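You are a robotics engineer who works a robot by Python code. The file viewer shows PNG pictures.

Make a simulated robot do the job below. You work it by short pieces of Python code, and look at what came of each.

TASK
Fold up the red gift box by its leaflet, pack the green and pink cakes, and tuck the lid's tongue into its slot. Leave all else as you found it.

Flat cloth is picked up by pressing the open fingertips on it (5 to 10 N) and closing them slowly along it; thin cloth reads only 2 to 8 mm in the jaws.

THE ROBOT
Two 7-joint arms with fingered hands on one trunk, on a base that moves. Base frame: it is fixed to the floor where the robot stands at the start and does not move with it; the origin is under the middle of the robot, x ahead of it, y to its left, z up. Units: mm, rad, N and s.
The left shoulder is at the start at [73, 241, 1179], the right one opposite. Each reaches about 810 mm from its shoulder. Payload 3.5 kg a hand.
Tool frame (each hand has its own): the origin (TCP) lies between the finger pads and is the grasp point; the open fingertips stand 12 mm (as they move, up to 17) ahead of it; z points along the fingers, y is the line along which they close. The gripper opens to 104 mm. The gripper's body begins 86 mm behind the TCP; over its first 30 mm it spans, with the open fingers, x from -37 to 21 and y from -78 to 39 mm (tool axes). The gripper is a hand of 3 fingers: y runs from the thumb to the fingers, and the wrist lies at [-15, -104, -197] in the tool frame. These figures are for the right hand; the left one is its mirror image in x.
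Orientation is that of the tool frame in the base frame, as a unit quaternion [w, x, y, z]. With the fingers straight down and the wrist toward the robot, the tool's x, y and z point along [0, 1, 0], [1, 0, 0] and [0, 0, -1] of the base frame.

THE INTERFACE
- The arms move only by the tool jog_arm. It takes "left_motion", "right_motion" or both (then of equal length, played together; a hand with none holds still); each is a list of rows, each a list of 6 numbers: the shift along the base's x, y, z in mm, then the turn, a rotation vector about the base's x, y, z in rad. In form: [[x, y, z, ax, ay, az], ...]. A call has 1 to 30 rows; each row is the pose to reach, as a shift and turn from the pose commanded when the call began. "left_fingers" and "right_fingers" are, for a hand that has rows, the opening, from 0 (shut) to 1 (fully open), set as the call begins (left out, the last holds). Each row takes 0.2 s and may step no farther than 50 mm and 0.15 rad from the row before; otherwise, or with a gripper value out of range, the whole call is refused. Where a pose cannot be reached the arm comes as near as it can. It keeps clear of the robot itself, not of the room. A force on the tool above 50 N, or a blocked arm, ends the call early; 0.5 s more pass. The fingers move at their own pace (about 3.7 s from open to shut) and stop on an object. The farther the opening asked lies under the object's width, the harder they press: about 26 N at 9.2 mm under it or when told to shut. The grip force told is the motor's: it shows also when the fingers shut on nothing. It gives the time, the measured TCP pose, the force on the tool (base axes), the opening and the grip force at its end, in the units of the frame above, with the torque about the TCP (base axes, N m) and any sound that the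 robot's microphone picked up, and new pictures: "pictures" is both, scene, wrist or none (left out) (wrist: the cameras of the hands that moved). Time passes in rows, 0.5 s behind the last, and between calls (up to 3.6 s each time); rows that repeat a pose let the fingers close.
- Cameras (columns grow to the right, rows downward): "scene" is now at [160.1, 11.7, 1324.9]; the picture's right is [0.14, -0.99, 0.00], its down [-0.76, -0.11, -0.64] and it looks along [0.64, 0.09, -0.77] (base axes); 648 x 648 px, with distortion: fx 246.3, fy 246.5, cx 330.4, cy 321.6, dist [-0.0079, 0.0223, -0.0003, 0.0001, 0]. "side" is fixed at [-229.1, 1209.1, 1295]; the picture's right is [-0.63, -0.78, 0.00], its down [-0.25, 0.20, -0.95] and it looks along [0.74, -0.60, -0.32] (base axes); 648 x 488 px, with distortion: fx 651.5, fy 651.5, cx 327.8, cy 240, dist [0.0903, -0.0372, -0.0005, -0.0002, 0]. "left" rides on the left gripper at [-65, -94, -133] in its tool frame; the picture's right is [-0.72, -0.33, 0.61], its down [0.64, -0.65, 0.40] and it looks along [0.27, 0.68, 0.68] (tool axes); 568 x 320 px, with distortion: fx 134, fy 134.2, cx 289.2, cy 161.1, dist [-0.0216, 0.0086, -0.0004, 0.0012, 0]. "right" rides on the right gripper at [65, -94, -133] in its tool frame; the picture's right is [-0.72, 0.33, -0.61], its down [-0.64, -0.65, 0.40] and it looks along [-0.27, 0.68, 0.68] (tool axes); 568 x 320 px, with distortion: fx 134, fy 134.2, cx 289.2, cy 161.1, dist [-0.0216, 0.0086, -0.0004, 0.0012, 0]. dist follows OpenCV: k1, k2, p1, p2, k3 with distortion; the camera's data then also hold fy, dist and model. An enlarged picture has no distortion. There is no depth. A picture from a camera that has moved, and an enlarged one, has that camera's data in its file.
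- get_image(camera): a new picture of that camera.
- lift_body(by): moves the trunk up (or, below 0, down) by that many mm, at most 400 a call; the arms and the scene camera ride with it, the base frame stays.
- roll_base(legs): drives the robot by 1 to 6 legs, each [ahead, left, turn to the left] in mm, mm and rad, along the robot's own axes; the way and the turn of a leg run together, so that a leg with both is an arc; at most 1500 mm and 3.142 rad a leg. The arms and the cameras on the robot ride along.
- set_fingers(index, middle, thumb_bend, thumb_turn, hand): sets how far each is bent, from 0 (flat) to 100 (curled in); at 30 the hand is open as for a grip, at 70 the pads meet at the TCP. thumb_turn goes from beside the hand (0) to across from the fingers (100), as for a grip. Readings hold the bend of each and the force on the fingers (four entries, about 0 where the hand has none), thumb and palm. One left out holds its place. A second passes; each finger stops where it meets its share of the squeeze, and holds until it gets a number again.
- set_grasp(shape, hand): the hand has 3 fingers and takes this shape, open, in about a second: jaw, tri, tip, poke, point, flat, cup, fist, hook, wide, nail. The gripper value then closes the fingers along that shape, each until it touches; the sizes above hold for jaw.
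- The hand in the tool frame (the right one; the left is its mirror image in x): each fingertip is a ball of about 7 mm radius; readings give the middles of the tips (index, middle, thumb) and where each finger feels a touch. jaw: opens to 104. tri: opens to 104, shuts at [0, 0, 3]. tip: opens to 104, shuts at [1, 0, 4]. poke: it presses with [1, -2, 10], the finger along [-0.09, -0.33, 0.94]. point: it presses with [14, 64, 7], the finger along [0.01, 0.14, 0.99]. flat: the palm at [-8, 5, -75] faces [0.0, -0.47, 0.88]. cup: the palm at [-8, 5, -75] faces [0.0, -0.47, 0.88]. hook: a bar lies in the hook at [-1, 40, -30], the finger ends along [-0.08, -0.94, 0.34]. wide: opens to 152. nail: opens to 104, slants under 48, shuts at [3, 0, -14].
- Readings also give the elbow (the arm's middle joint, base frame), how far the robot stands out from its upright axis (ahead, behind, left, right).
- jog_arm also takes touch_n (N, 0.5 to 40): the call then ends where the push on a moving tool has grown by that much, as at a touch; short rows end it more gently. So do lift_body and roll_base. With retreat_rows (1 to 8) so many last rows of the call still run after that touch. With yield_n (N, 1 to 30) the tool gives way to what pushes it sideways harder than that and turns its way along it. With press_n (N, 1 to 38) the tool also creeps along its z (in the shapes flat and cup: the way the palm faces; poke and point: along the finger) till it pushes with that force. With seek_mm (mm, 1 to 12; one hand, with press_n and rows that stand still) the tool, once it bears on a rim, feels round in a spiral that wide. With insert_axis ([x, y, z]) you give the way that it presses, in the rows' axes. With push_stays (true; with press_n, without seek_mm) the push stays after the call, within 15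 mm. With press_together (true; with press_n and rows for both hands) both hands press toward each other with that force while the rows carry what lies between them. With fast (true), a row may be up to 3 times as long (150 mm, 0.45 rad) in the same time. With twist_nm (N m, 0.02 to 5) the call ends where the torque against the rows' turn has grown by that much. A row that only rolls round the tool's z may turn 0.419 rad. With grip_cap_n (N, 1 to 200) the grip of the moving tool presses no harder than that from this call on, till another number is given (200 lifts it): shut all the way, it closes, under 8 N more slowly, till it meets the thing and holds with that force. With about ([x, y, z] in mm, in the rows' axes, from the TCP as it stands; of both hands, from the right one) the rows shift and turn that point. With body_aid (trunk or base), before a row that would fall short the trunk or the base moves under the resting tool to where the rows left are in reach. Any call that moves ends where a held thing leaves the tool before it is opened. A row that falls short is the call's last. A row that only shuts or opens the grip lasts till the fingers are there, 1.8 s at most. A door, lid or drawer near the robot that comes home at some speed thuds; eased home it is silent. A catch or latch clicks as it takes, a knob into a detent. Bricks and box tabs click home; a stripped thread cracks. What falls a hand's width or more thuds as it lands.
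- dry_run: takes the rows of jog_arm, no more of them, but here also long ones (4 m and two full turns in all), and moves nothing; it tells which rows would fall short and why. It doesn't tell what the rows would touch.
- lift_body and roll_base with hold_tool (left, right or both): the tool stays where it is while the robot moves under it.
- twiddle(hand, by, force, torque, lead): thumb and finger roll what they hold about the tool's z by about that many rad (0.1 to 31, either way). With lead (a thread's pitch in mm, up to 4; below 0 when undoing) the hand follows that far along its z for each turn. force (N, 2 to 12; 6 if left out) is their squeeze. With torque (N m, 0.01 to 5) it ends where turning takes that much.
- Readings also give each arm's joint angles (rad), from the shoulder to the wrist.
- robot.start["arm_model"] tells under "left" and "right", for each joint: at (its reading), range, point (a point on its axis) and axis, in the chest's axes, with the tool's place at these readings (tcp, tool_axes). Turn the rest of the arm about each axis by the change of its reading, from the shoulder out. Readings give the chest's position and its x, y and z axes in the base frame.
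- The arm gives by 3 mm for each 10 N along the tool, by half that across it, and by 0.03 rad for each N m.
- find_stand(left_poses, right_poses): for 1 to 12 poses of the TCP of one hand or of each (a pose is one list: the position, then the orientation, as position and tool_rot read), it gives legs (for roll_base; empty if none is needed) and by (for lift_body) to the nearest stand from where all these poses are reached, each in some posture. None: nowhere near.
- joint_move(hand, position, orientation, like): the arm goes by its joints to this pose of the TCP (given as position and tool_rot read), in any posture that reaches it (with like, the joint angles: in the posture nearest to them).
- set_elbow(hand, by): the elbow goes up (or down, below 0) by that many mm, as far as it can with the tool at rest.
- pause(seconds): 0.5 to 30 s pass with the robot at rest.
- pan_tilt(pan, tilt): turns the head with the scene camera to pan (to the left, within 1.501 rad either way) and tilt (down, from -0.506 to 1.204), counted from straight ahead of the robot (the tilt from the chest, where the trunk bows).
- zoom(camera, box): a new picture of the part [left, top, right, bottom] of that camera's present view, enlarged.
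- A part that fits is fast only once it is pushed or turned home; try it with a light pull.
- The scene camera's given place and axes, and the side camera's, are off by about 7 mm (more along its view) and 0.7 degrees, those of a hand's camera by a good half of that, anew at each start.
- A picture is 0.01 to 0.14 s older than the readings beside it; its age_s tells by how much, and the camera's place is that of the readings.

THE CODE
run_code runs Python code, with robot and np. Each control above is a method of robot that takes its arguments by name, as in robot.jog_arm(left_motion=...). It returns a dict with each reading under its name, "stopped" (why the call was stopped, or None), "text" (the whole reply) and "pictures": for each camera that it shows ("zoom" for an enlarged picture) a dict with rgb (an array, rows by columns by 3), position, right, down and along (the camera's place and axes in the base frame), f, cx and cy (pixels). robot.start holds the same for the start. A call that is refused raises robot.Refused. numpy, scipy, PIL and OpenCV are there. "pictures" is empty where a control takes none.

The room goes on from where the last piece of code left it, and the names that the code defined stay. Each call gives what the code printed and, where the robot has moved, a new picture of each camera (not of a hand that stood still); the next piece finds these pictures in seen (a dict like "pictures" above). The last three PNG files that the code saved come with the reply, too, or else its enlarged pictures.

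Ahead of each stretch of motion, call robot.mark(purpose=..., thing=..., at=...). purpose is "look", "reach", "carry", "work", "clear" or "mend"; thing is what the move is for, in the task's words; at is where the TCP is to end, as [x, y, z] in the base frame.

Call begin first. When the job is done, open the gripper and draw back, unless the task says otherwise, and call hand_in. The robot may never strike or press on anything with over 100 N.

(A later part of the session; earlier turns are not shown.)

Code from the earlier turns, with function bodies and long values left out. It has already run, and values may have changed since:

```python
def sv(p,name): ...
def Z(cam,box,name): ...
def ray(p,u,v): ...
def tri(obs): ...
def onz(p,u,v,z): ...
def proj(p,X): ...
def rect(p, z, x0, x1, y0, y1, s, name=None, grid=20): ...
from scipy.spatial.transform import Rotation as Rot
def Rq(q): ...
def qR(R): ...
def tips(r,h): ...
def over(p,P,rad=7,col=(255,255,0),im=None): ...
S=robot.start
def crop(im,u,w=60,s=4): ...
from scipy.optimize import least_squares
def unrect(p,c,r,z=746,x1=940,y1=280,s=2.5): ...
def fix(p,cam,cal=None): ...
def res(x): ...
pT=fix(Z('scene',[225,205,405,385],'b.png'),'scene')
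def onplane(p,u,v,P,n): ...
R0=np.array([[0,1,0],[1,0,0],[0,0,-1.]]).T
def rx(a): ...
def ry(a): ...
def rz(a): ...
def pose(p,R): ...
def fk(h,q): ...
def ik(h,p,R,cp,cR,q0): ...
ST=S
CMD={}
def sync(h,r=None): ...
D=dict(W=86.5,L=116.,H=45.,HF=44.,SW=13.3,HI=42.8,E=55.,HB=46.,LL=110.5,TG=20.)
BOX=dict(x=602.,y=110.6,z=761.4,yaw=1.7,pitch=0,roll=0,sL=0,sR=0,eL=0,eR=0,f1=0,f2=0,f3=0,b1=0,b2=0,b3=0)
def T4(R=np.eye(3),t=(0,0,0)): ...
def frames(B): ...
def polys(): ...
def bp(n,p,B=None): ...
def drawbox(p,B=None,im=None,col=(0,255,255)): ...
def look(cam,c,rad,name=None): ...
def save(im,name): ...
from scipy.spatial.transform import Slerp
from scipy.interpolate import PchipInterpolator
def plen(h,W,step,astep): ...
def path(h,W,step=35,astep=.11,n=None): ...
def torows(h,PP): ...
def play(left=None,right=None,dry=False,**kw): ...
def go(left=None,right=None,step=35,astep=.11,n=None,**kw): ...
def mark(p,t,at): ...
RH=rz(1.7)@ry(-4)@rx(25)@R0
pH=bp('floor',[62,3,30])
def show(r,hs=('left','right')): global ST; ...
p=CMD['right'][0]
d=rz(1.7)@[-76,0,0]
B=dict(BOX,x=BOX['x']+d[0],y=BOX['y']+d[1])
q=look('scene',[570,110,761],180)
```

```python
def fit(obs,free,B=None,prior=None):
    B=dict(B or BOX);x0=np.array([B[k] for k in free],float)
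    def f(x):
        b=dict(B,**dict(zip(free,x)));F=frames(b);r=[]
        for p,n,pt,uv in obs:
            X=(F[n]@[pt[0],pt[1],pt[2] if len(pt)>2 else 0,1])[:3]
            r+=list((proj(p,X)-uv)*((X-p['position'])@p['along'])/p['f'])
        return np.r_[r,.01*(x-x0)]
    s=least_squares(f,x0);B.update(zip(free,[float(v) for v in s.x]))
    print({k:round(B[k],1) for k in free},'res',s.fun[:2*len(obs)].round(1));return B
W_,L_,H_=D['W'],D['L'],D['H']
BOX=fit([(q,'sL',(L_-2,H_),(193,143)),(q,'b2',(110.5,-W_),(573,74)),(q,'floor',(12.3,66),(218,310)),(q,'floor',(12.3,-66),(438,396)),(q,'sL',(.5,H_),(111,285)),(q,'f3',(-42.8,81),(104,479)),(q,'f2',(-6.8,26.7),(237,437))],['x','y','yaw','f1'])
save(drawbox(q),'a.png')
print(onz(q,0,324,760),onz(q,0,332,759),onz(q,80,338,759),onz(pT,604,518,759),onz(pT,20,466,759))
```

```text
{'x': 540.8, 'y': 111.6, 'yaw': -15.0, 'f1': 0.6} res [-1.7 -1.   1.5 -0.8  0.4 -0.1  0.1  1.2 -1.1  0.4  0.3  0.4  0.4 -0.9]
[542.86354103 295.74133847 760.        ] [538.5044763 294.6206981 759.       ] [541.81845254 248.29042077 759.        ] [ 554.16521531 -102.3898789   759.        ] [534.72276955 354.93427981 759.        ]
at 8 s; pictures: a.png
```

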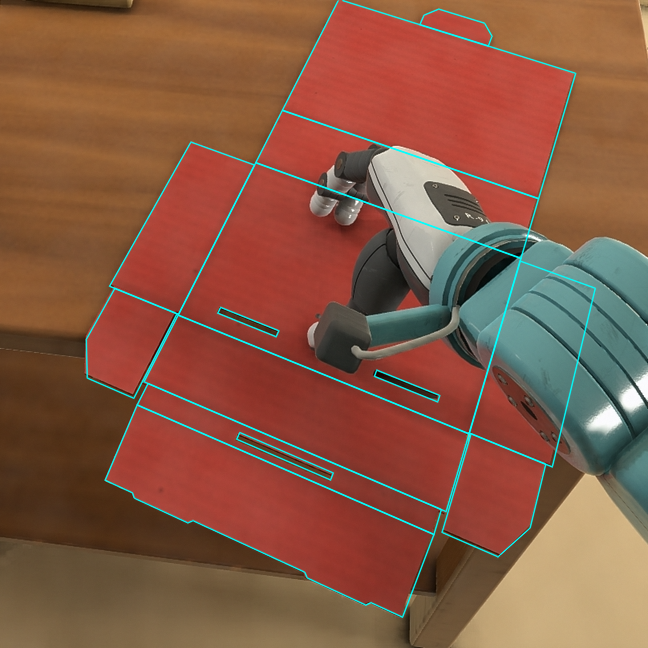

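```python
def about(P,c,R,d=(0,0,0)): return (np.array(c)+R@(P[0]-np.array(c))+np.array(d),R@P[1])
th=np.array([554,111,762.])
P1=about(CMD['right'],th,ry(2.8),(0.5,0.5,0))
mark('mend','red gift box',P1[0])
go(right=[P1],n=3);print(ST['right_touch'],ST['right_fingertips'],ST['right_wrist_torque'])
```

```text
err right [1.3 0.6 4.8] [-0.1 -0.7  0. ]
t 9.5 stopped: None
  L [561.6 373.2 885.7] F [-0.1, -0.7, 0.0] w 103.6 ff [0.1, 0.0, 0.0, 0.1, 0.0, 0.0] tips [[619.8, 367.5, 882.1], [620.6, 383.7, 881.5], [502.7, 373.3, 883.6]] touch []
  R [598.1 112.2 777.6] F [1.5, -2.2, 7.3] w 60.5 ff [0.1, 6.8, 0.0, 0.1, 0.1, 0.0] tips [[633.3, 121.0, 777.6], [637.8, 105.2, 771.6], [562.3, 112.4, 773.8]] touch [None, [637.9, 104.4, 763.0], None]
[None, [-14.9, 39.0, 10.6], None] [[6.5, 35.4, 4.3], [-10.5, 39.3, 3.2], [0.1, -35.9, 2.9]] [-0.08, -0.29, -0.06]
at 10 s; pictures: scene, side
```

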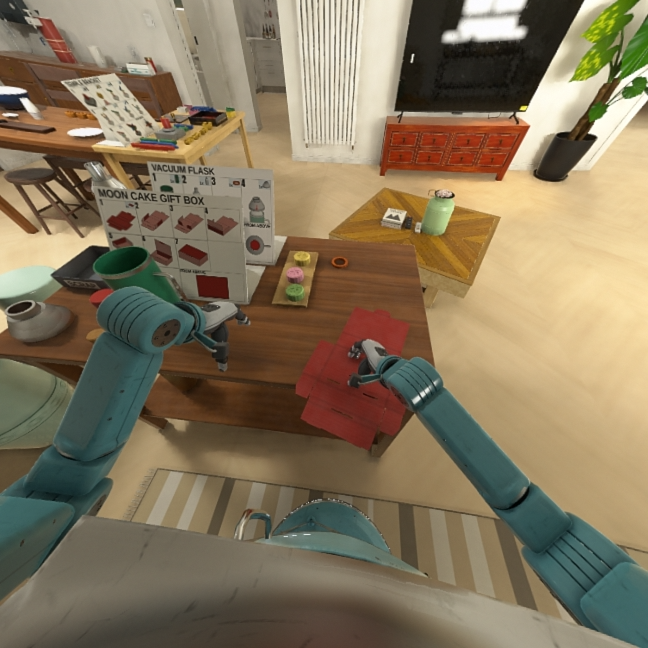

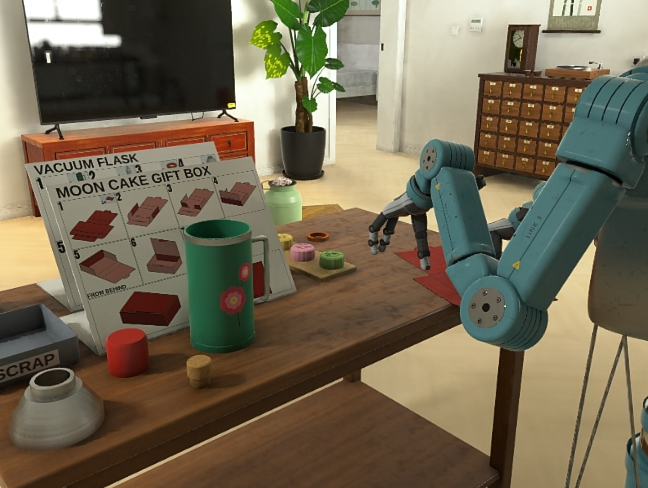

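```python
md=np.array([638,104.5,762.])
P1=about(CMD['right'],md,ry(-1.7),(0,0,-.7))
mark('mend','red gift box',P1[0])
go(right=[P1],n=2);print(ST['right_touch'],ST['right_fingertips'],ST['right_wrist_torque'],ST['right_bend'])
```

```text
err right [ 0.2 -0.2  6.7] [ 0.1 -0.4 -0.1]
t 10.6 stopped: None
  L [561.5 373.6 885.6] F [0.8, 0.2, -0.5] w 103.6 ff [0.0, 0.0, 0.0, 0.0, 0.0, 0.0] tips [[619.7, 367.9, 882.0], [620.5, 384.1, 881.4], [502.6, 373.7, 883.5]] touch []
  R [596.7 111.4 777.6] F [-1.8, -1.3, 10.9] w 66.3 ff [0.1, 7.9, 0.1, 0.0, 3.2, 0.0] tips [[636.2, 119.7, 779.4], [637.3, 104.8, 771.0], [555.4, 111.5, 772.2]] touch [None, [637.0, 104.6, 762.4], [552.5, 110.4, 762.8]]
[None, [-14.6, 39.1, 12.5], [-5.0, -45.0, 11.1]] [[6.3, 39.8, 3.5], [-10.8, 39.9, 4.8], [-0.1, -41.5, 3.2]] [-0.09, -0.17, 0.0] [44.0, 45.0, 44.0, 99.0]
at 11 s; pictures: scene, side
```

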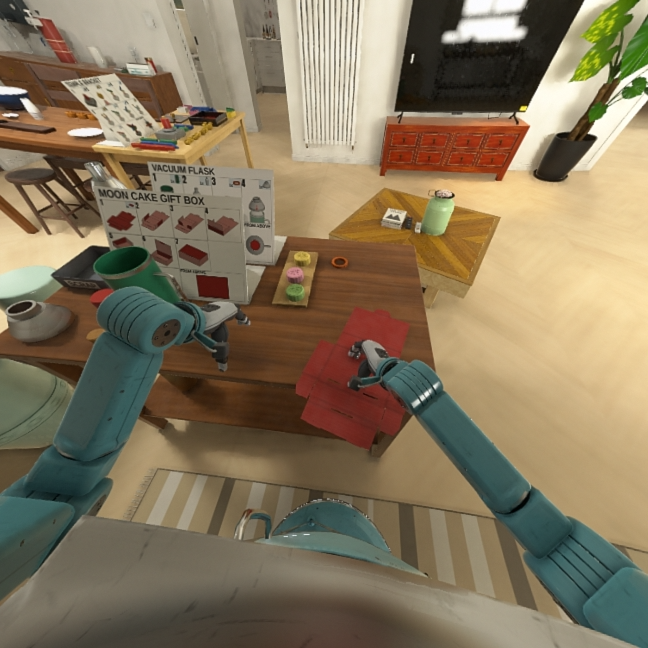

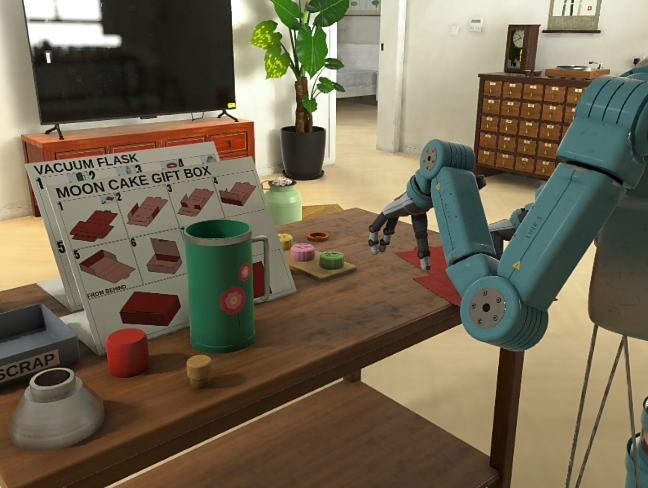

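```python
P0=CMD['right'];th=np.array([553,110.5,762.])
PP=[about(P0,th,rz(18*s),(-13*s,0,0)) for s in (1-np.cos(np.linspace(0,np.pi,9)[1:]))/2]
mark('mend','red gift box',PP[-1][0])
play(right=PP)
q=look('scene',[570,110,761],180);B=dict(BOX,x=528,y=108,yaw=3,f1=0);save(drawbox(q,B),'a.png')
```

```text
err right [4.2 1.2 5. ] [-0.  -0.4  0. ]
t 12.7 stopped: None
  L [561.5 372.8 884.6] F [-0.1, -1.1, 1.1] w 103.6 ff [0.0, 0.1, 0.0, 0.1, 0.0, 0.0] tips [[619.7, 367.1, 881.0], [620.5, 383.3, 880.4], [502.6, 372.9, 882.5]] touch []
  R [585.2 126.2 775.9] F [3.2, -0.3, 10.2] w 66.4 ff [0.1, 3.6, 0.0, 0.0, 6.9, 0.0] tips [[620.2, 146.4, 777.7], [627.5, 132.4, 771.3], [545.8, 113.3, 770.7]] touch [None, [627.2, 132.6, 761.4], [542.5, 111.3, 761.5]]
at 13 s; pictures: scene, right, side, a.png
```

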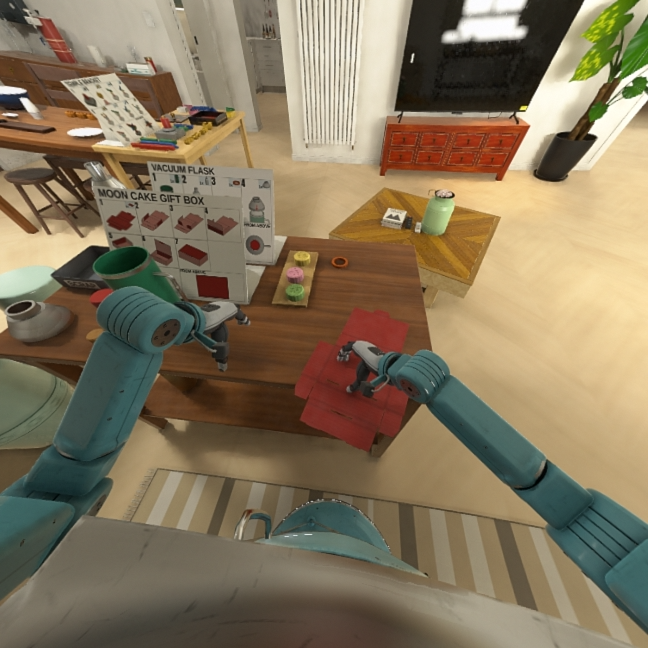

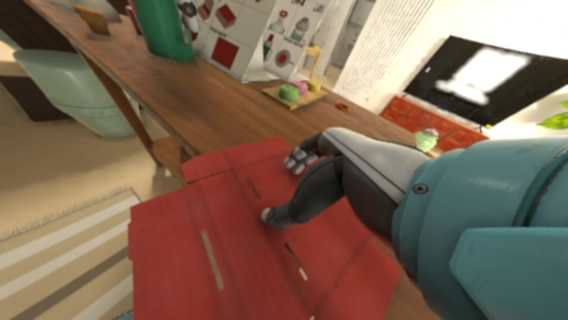

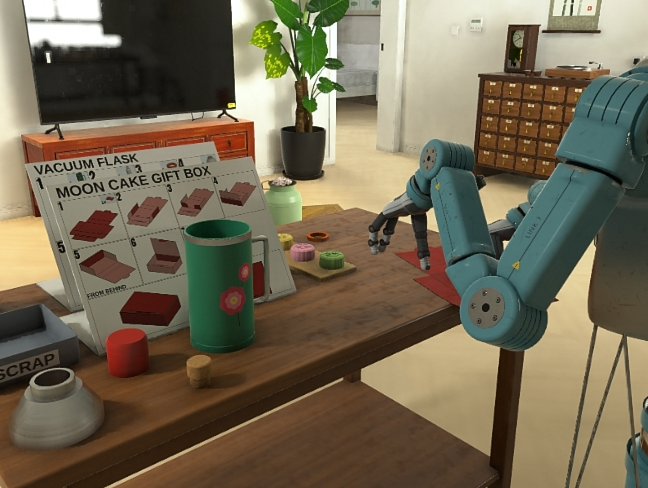

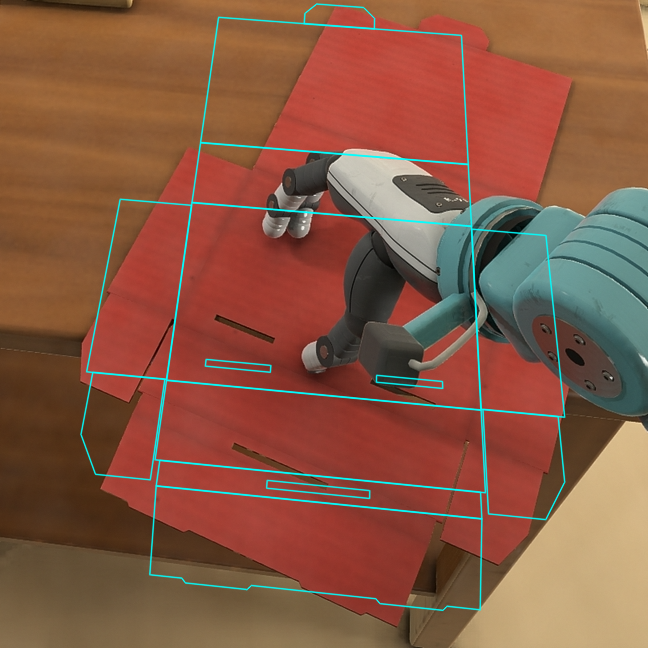

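```python
BOX['f1']=0
BOX=fit([(q,'sL',(L_-2,H_),(188,148)),(q,'b2',(110.5,-W_),(572,79)),(q,'floor',(12.3,66),(214,318)),(q,'floor',(12.3,29.5),(274,340)),(q,'sL',(.5,H_),(106,292)),(q,'f3',(-42.8,81),(100,489)),(q,'f3',(-42.8,-81),(398,626)),(q,'f2',(-6.8,26.7),(233,446))],['x','y','yaw'])
def BR(): return frames(BOX)['floor'][:3,:3]
def side_pose(s,th,a,u,r=35,gap=0,tip=None):
    # s=+1 left wall (left hand), -1 right wall (right hand)
    R=BR()@rx(-s*a)@R0;t=np.radians(th);ar=np.radians(a)
    e=np.array([0,s*np.cos(t),np.sin(t)]);n=np.array([0,s*np.sin(t),-np.cos(t)])
    zt=np.array([0,-s*np.sin(ar),-np.cos(ar)]);xt=np.array([0,-s*np.cos(ar),np.sin(ar)])
    h=np.array([u,s*W_,-.8])
    c=h+H_*e+(H_-r)*zt-(9.5+gap)*xt if th<90-a else h+r*e+(9.5+gap)*n
    tip=np.array([-s*6.4,40.5,4.4]) if tip is None else np.array(tip)
    return (bp('floor',c)-R@tip,R)
def sh(P,d): return (P[0]+BR()@np.array(d,float),P[1])
A0=side_pose(-1,0,55,20)
p,R=CMD['right']
WR=[(p+[0,-3,30],R),(sh(A0,[0,10,50])[0],BR()@rx(48)@R0),sh(A0,[0,-20,22]),sh(A0,[0,-20,-4])]
LH=BR()@ry(-3)@rx(-25)@R0;pl=bp('floor',[68,0,24])
WL=[(pl+[-15,90,75],BR()@rx(-15)@R0),(pl+[0,8,25],LH),(pl,LH)]
go(left=WL,right=WR,step=25,dry=True)
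mark('reach','red gift box',WR[-1][0])
go(left=WL,right=WR,step=25,left_fingers=.65)
q=look('scene',[560,80,761],160);save(drawbox(q),'a.png')
```

```text
{'x': 535.8, 'y': 113.0, 'yaw': -15.0} res [-0.8 -0.5  1.  -0.7  0.5 -0.5 -0.4  0.4 -0.8  0.5 -0.1  0.3  0.1  0.9
  0.4 -0.9]
every row is in reach
left fingertips at the last pose, as now bent (base frame): [[656.0, 75.0, 789.0], [661.0, 89.0, 781.0], [544.0, 110.0, 781.0]]
right fingertips at the last pose, as now bent (base frame): [[517.0, -35.0, 743.0], [515.0, -46.0, 730.0], [436.0, -18.0, 739.0]]
  err left [-1.4  1.4 -0.4] [-0.  -0.1  0.2]
  err right [0.6 0.1 1.1] [-0.1  0.   0.1]
t 15.9 stopped: None
  L [600.1  96.9 785.6] F [0.5, -0.4, -0.1] w 68.7 ff [0.0, 0.0, 0.0, 0.1, 0.1, 0.1] tips [[637.9, 80.0, 787.1], [642.3, 94.4, 780.1], [559.2, 106.5, 780.9]] touch []
  R [476.4 -32.3 742.1] F [0.1, -0.3, 0.3] w 66.9 ff [0.1, 0.0, 0.0, 0.0, 0.1, 0.0] tips [[516.5, -36.2, 745.2], [515.2, -45.6, 731.3], [436.2, -20.2, 739.5]] touch []
at 16 s; pictures: scene, right, left, side, a.png
```

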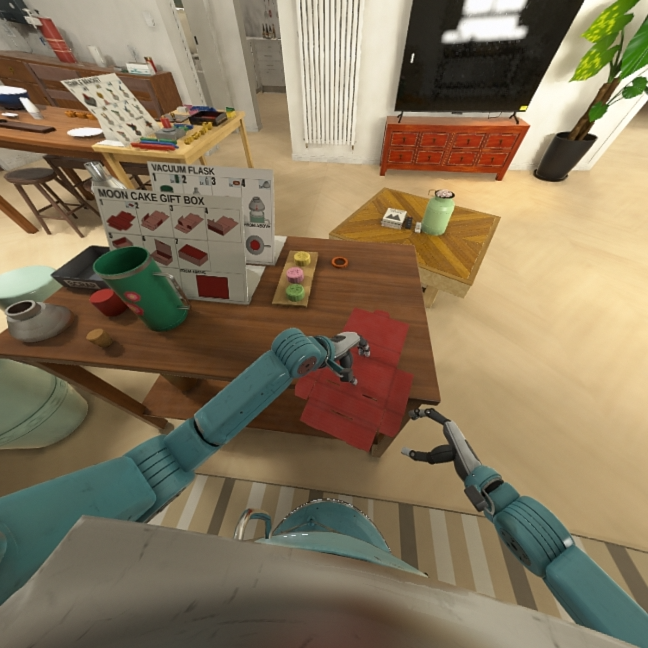

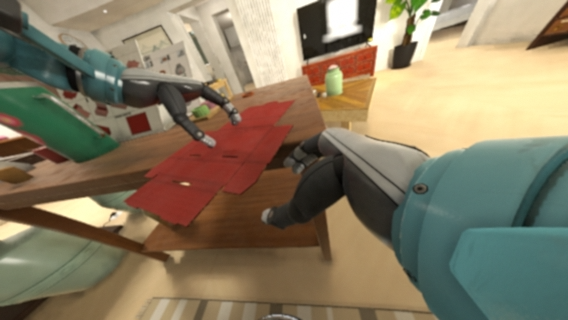

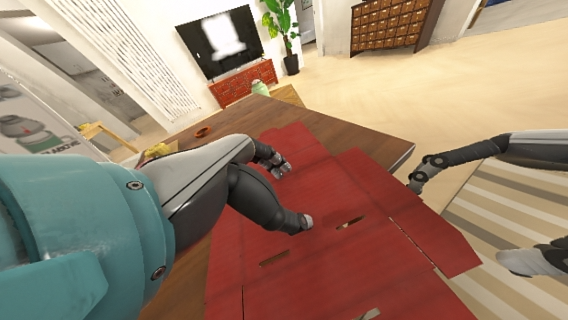

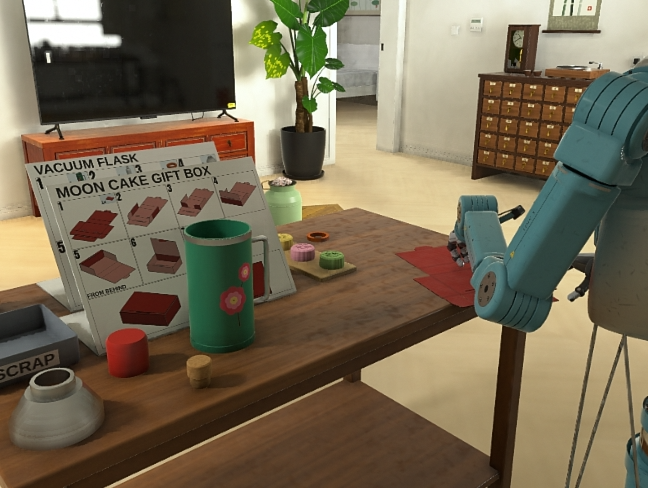

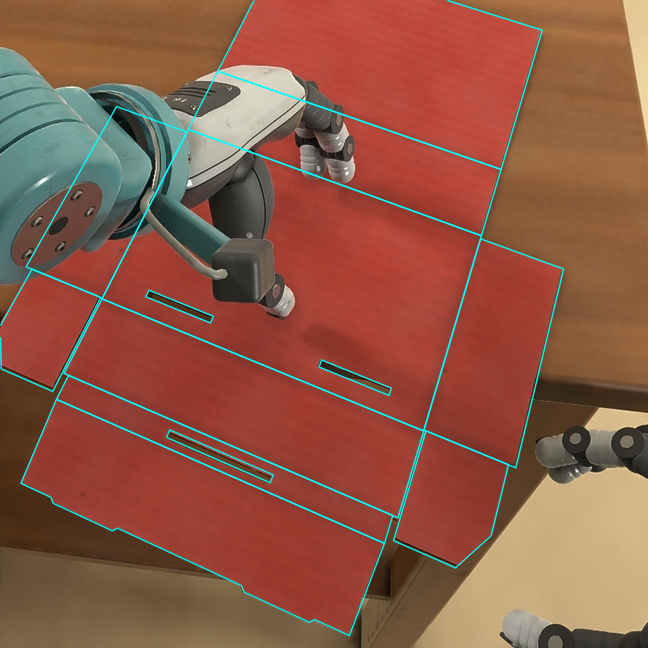

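```python
p,R=CMD['left']
WL=[(p+[0,0,-z],R) for z in(4,7.5,10,12,14)]
WR=[sh(A0,[0,-y,-4]) for y in(15,10,6,2,0)]
mark('reach','red gift box',WR[-1][0])
play(left=WL,right=WR)
if ST['left_force'][2]>7:
    PP=[side_pose(-1,t,55-max(0,t-40)*.25,20) for t in (0,8,16,25,35,45,55,65)]
    mark('work','red gift box',PP[-1][0]);play(right=PP)
q=look('scene',[560,80,761],160);save(drawbox(q,dict(BOX,sR=65)),'a.png')
q2=look('left',bp('floor',[20,-90,20]),70);save(drawbox(q2,dict(BOX,sR=65)),'b.png')
```

```text
err left [ 1.8 -0.4  4.6] [-0.1 -0.2  0. ]
  err right [-0.3  2.1 -0.3] [-0.3  0.1  0.1]
t 17.3 stopped: None
  L [603.3  95.1 776.6] F [0.0, 1.7, 9.1] w 68.4 ff [0.0, 2.7, 0.0, 0.0, 6.5, 0.0] tips [[641.1, 78.1, 778.2], [644.2, 92.9, 771.4], [561.3, 104.9, 771.5]] touch [None, [645.4, 93.4, 761.8], [559.7, 106.9, 761.6]]
  R [480.6 -11.  740.7] F [0.6, 1.1, 0.1] w 66.9 ff [0.1, 0.1, 0.0, 0.0, 0.0, 0.1] tips [[520.7, -14.9, 743.8], [519.4, -24.3, 730.0], [440.4, 1.0, 738.1]] touch []
  err right [-0.9  0.5  0.3] [-0.1  0.1  0.2]
t 19.5 stopped: None
  L [603.7  94.9 774.5] F [1.1, 1.5, 7.0] w 51.2 ff [0.0, 4.0, 0.1, 0.0, 3.3, 0.0] tips [[632.3, 79.2, 774.5], [642.5, 92.9, 769.9], [575.0, 99.3, 770.4]] touch [None, [643.7, 93.9, 760.4], [573.5, 101.0, 760.5]]
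  R [484.8   5.4 787.3] F [-0.7, -1.2, -1.7] w 68.2 ff [2.1, 0.0, 0.0, 0.0, 0.0, 0.0] tips [[525.0, 1.8, 789.7], [523.3, -9.0, 776.9], [444.6, 17.1, 784.7]] touch [[530.9, 9.8, 788.5], None, None]
at 19 s; pictures: scene, right, left, side, a.png, b.png
```

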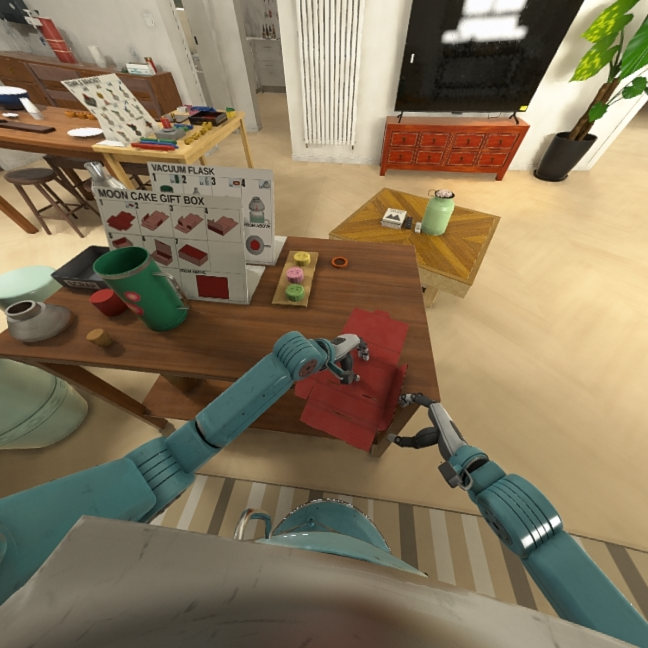

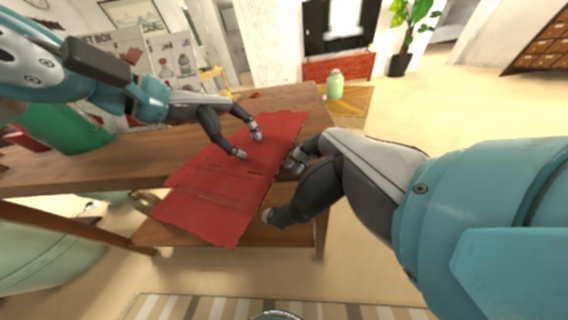

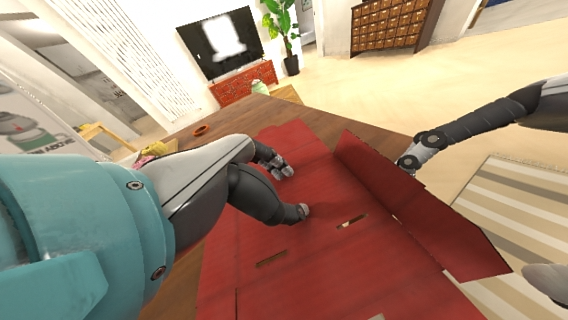

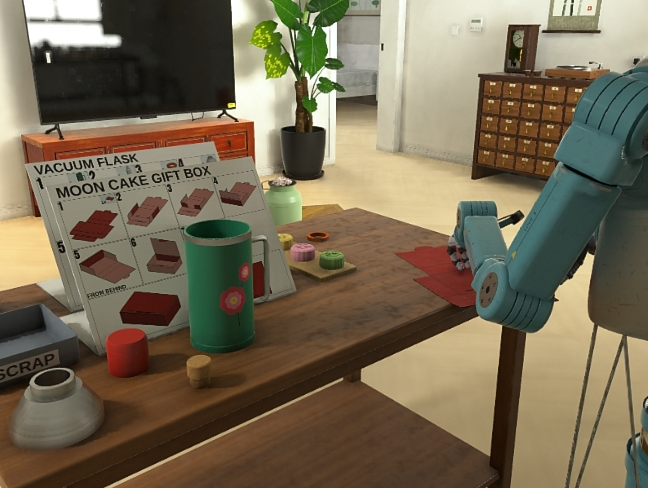

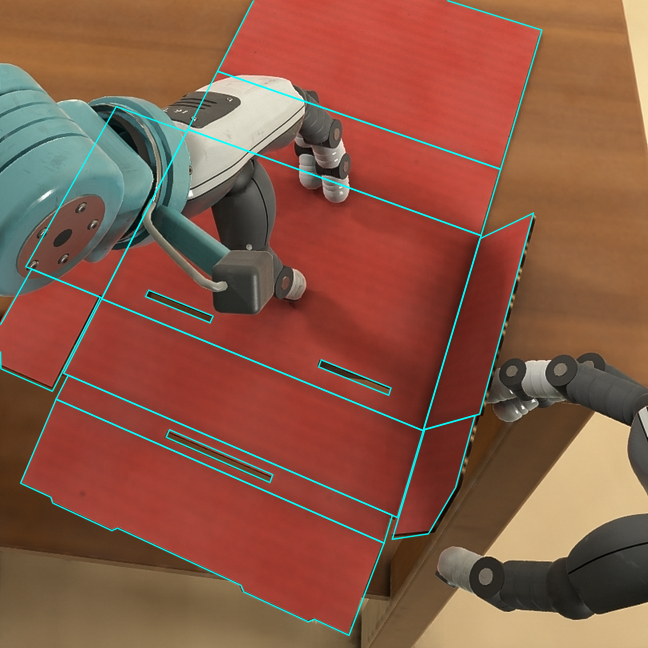

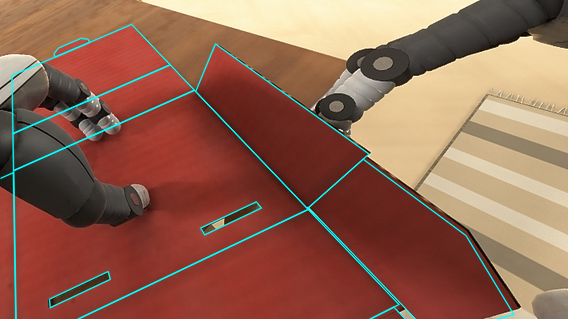

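```python
aa=lambda t:55-max(0,t-40)*.25
PP=[side_pose(-1,t,aa(t),20,r=37) for t in (75,85,95,104,111,115,115)]+[side_pose(-1,t,34,u,r=37) for t,u in ((105,19),(92,17),(80,14),(70,10))]
mark('work','red gift box',PP[5][0]);play(right=PP)
q=look('scene',[560,80,761],160);save(drawbox(q,dict(BOX,sR=90)),'a.png')
q2=look('left',bp('floor',[20,-90,20]),70);save(drawbox(q2,dict(BOX,sR=90)),'b.png')
```

```text
err right [ 0.1  0.2 -0.8] [ 0.2 -0.2 -0.1]
t 22.1 stopped: None
  L [603.5  95.  774.5] F [1.2, 0.8, 8.0] w 61.4 ff [0.1, 2.3, 0.0, 0.0, 5.3, 0.0] tips [[640.0, 78.8, 775.5], [643.7, 91.9, 769.1], [567.2, 102.3, 769.7]] touch [None, [644.4, 93.1, 759.6], [565.5, 104.4, 760.8]]
  R [476.6   9.2 792. ] F [0.2, -0.8, -0.1] w 68.2 ff [0.1, 0.0, 0.0, 0.0, 0.1, 0.0] tips [[518.2, 5.4, 791.8], [514.4, -7.7, 783.1], [436.2, 20.4, 789.0]] touch []
at 22 s; pictures: scene, right, left, side, a.png, b.png
```

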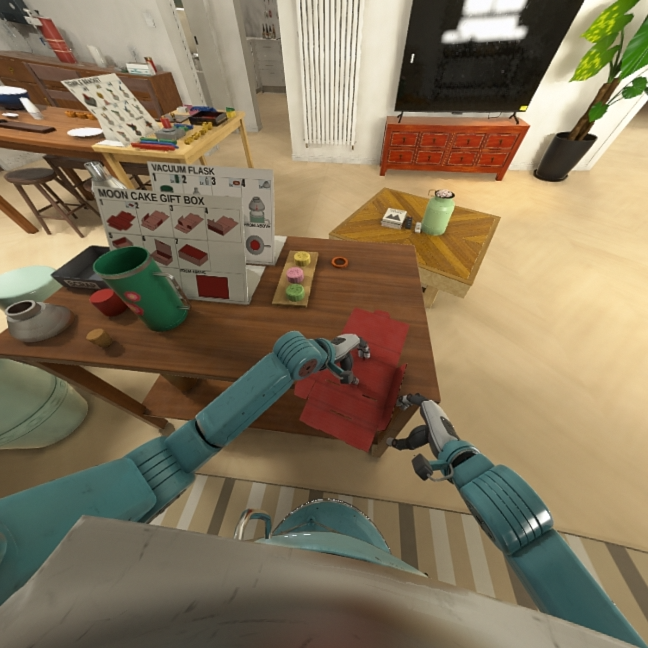

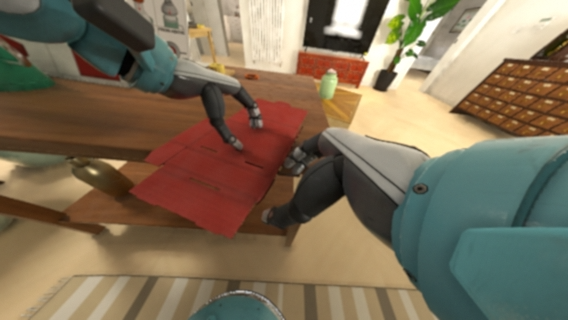

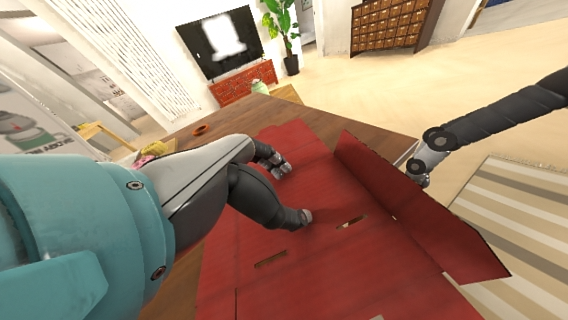

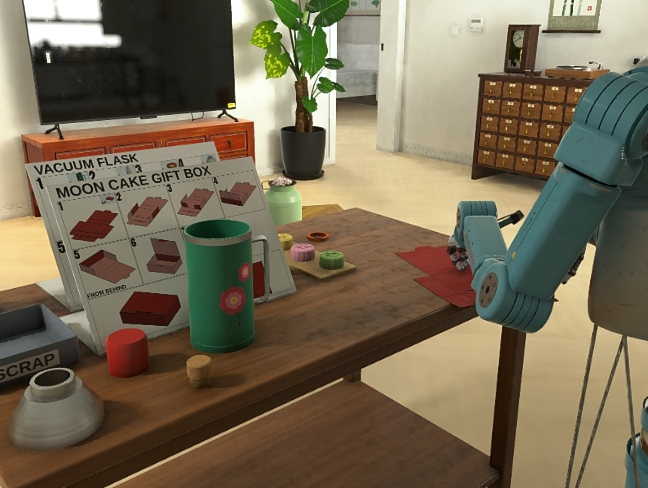

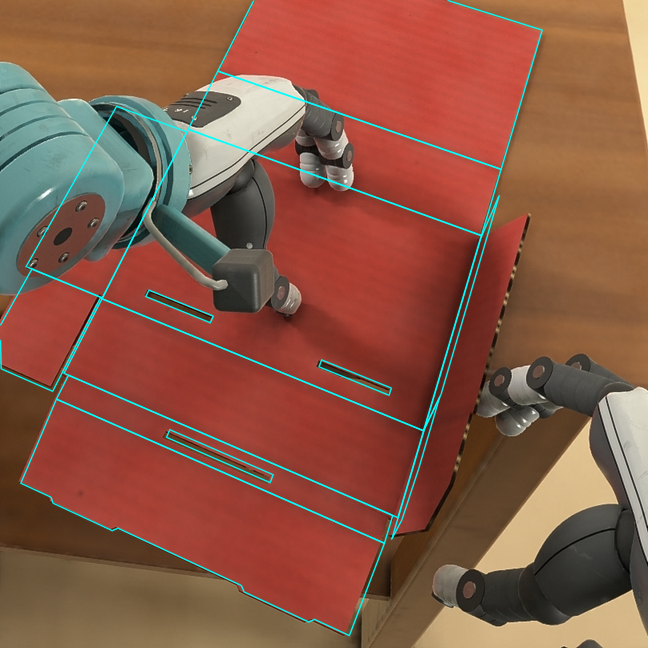

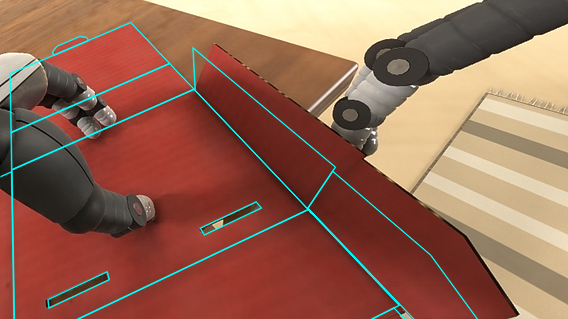

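```python
BOX=fit([(q,'sR',(L_-2,-H_),(528,213)),(q2,'sR',(L_-2,-H_),(213,44))],['sR'],dict(BOX,sR=70))
PP=[side_pose(-1,t,a,u,r=37) for t,a,u in ((80,33,12),(95,31,15),(110,28,17),(123,25,18),(134,23,18),(141,22,18),(145,22,18),(145,22,18),(133,22,16),(115,21,12),(97,20,6),(82,19,-3),(70,18,-15))]
mark('work','red gift box',PP[6][0]);play(right=PP)
q=look('scene',[560,80,761],160);save(drawbox(q,dict(BOX,sR=90)),'a.png')
q2=look('left',bp('floor',[20,-90,20]),70);save(drawbox(q2,dict(BOX,sR=90)),'b.png')
```

```text
{'sR': 67.7} res [ 1.1 -1.4 -0.3 -1.3]
  err right [-0.9  0.9  0.6] [ 0.2 -0.3 -0.1]
t 25.1 stopped: None
  L [603.5  95.  774.4] F [0.4, 0.7, 6.9] w 62.2 ff [0.0, 2.1, 0.1, 0.0, 5.7, 0.0] tips [[640.0, 78.8, 775.4], [644.7, 92.1, 769.3], [567.2, 102.3, 769.6]] touch [None, [644.5, 93.5, 760.4], [565.9, 104.7, 760.2]]
  R [451.4  16.3 795.7] F [-0.2, 0.0, -0.2] w 67.9 ff [0.0, 0.1, 0.1, 0.1, 0.0, 0.0] tips [[492.9, 12.1, 793.6], [488.6, -2.8, 789.0], [410.8, 26.8, 792.7]] touch []
at 25 s; pictures: scene, right, side, a.png, b.png
```

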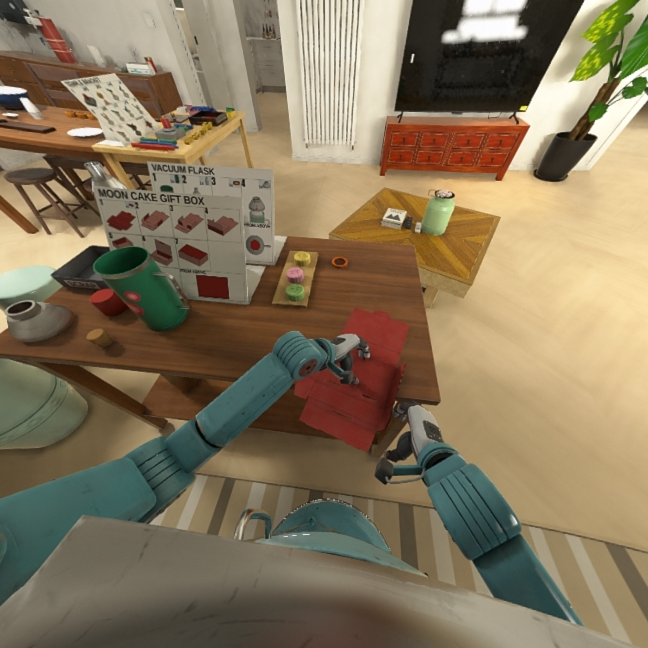

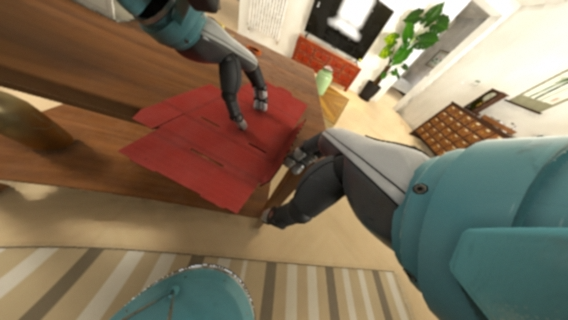

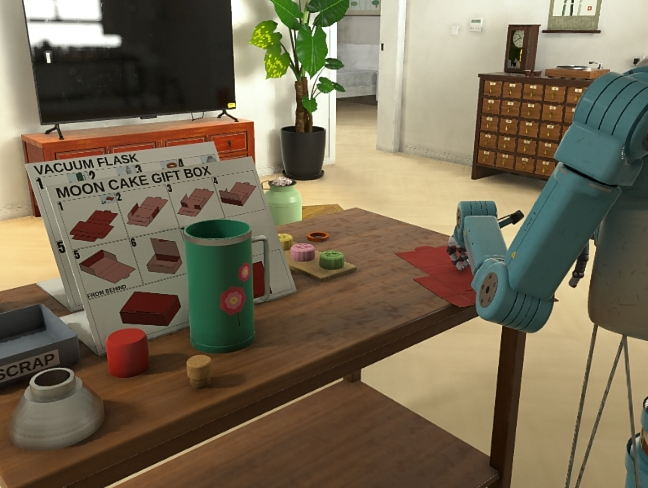

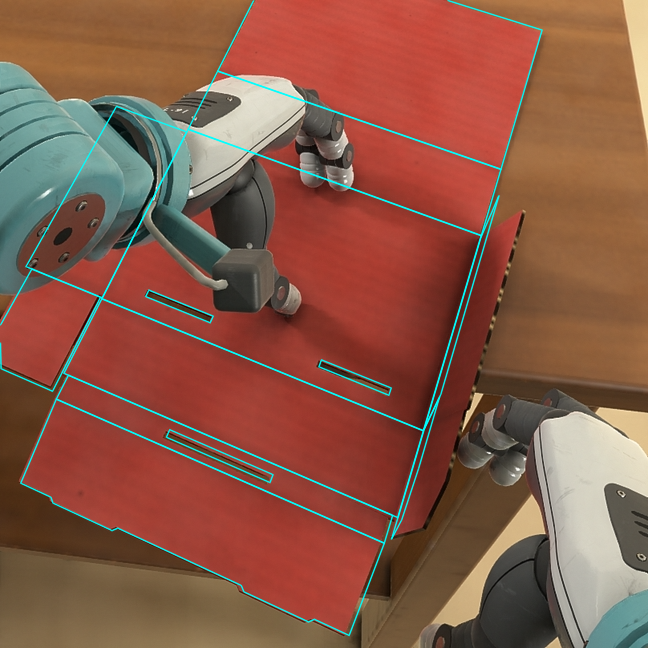

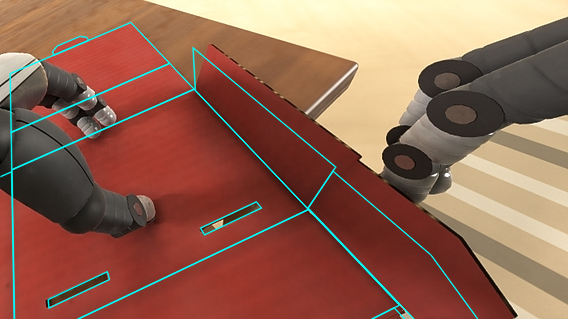

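```python
BOX=fit([(q,'sR',(L_-2,-H_),(522,210)),(q2,'sR',(L_-2,-H_),(210,44))],['sR'])
def tipat(pt,R,tip): return (bp('floor',pt)-R@np.array(tip,float),R)
p,R=CMD['right'];RH=rz(5)@rx(25)@R0;pr=bp('floor',[68,0,26])
WR=[(p+[0,-4,30],R),(p+[20,5,45],R),(pr+[-12,-25,45],RH),(pr+[0,-3,15],RH),(pr,RH)]
p,R=CMD['left'];LI=[-6.4,40.5,4.4];LP=rz(-8)@ry(-8)@rx(-25)@R0
WL=[(p+[-3,8,25],R),tipat([-20,80,40],LP,LI),tipat([-78,104,25],LP,LI),tipat([-84,104,0],LP,LI)]
go(left=WL,right=WR,step=22,dry=True)
mark('reach','red gift box',pr)
go(left=WL,right=WR,step=22,right_fingers=0);print(ST['right_fingertips'],ST['left_fingertips'])
q=look('scene',[540,110,761],170);save(drawbox(q),'a.png')
```

```text
{'sR': 71.8} res [ 1.3 -1.5 -0.6 -1.1]
right hand would fall short: row 2 (row 2: joint 4 at its end (1 is at the shoulder); short by 4.0 mm and 0.0 rad; another posture of the arm reaches the last pose; with body_aid the robot looks for a place from which the rows are in reach)
left fingertips at the last pose, as now bent (base frame): [[481.0, 236.0, 762.0], [484.0, 251.0, 756.0], [406.0, 251.0, 750.0]]
right fingertips at the last pose, as now bent (base frame): [[642.0, 107.0, 787.0], [643.0, 92.0, 779.0], [560.0, 93.0, 785.0]]
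t 26.0 stopped: stopped in row 3 (left hand): the held thing left the tool; the commanded pose is now the measured one
  L [590.5 117.5 796.4] F [-0.1, 0.1, 0.2] w 67.2 ff [0.0, 0.0, 0.0, 0.0, 0.0, 0.0] tips [[627.3, 101.9, 797.5], [632.6, 116.6, 791.8], [550.0, 126.1, 790.8]] touch []
  R [462.4  17.  834.5] F [-0.3, -0.8, 0.3] w 51.0 ff [0.0, 0.0, 0.1, 0.0, 0.0, 0.0] tips [[496.1, 15.4, 832.8], [489.6, -0.3, 827.4], [430.6, 26.1, 830.7]] touch []
[[6.3, 33.0, 3.9], [-11.4, 30.8, 3.8], [-0.7, -33.1, 3.7]] [[-5.2, 39.4, 3.9], [11.3, 40.7, 2.7], [0.1, -41.7, 3.2]]
at 28 s; pictures: scene, right, left, side, a.png
```

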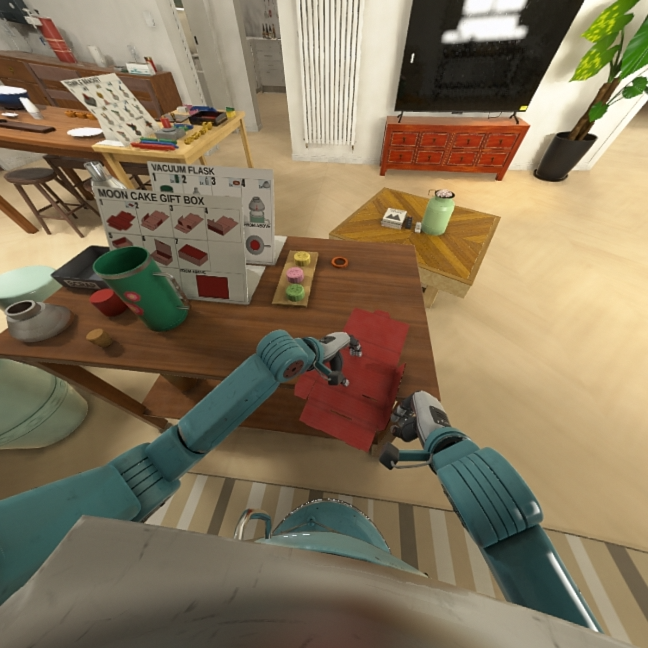

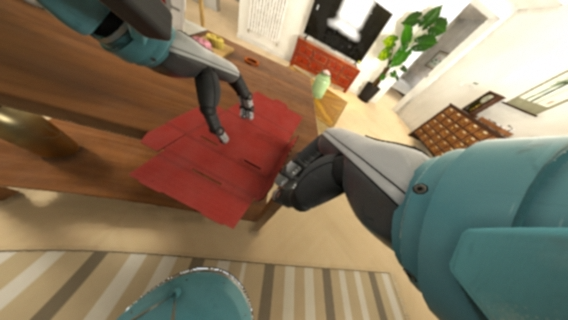

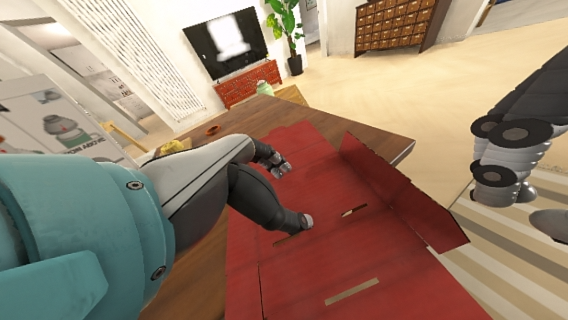

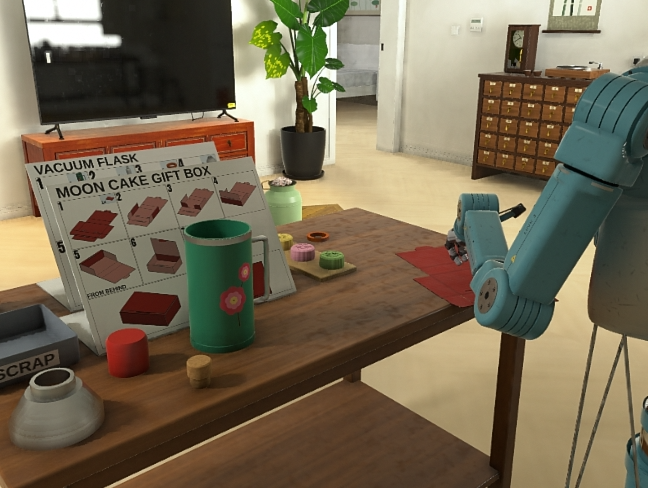

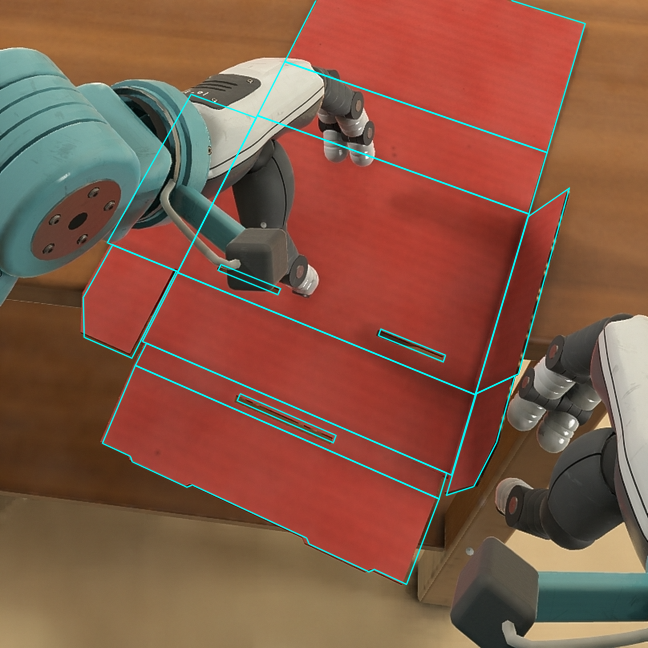

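```python
mark('reach','red gift box',pr)
go(left=WL[1:],right=WR[2:],step=22,right_fingers=0);print(ST['right_fingertips'],ST['left_fingertips'],ST['left_joint angles'],ST['chest position'])
q=look('scene',[540,110,761],170);save(drawbox(q),'a.png')
```

```text
err left [-0.2  0.7  0.6] [0.2 0.1 0. ]
  err right [ 0.2 -0.3  1. ] [ 0.   0.3 -0.2]
t 30.1 stopped: None
  L [442.5 249.1 758.2] F [0.5, 0.0, -0.4] w 67.2 ff [0.0, 0.0, 0.0, 0.1, 0.0, 0.1] tips [[481.9, 236.0, 762.0], [484.7, 252.4, 756.6], [401.8, 253.6, 749.6]] touch []
  R [601.7  95.2 789. ] F [0.4, 0.4, 0.6] w 0.1 ff [0.1, 0.0, 0.0, 0.0, 0.0, 0.1] tips [[605.7, 102.5, 787.5], [604.3, 86.9, 781.3], [596.0, 95.6, 786.4]] touch []
[[5.7, 4.6, 4.3], [-10.9, 1.9, 3.4], [-0.3, -5.6, 2.8]] [[-6.0, 41.0, 4.8], [11.3, 40.7, 2.7], [0.1, -41.7, 3.2]] [-0.36, 0.663, -0.379, 2.292, 0.218, -0.66, 0.709] [183.5, 109.9, 1181.9]
at 30 s; pictures: scene, right, left, side, a.png
```

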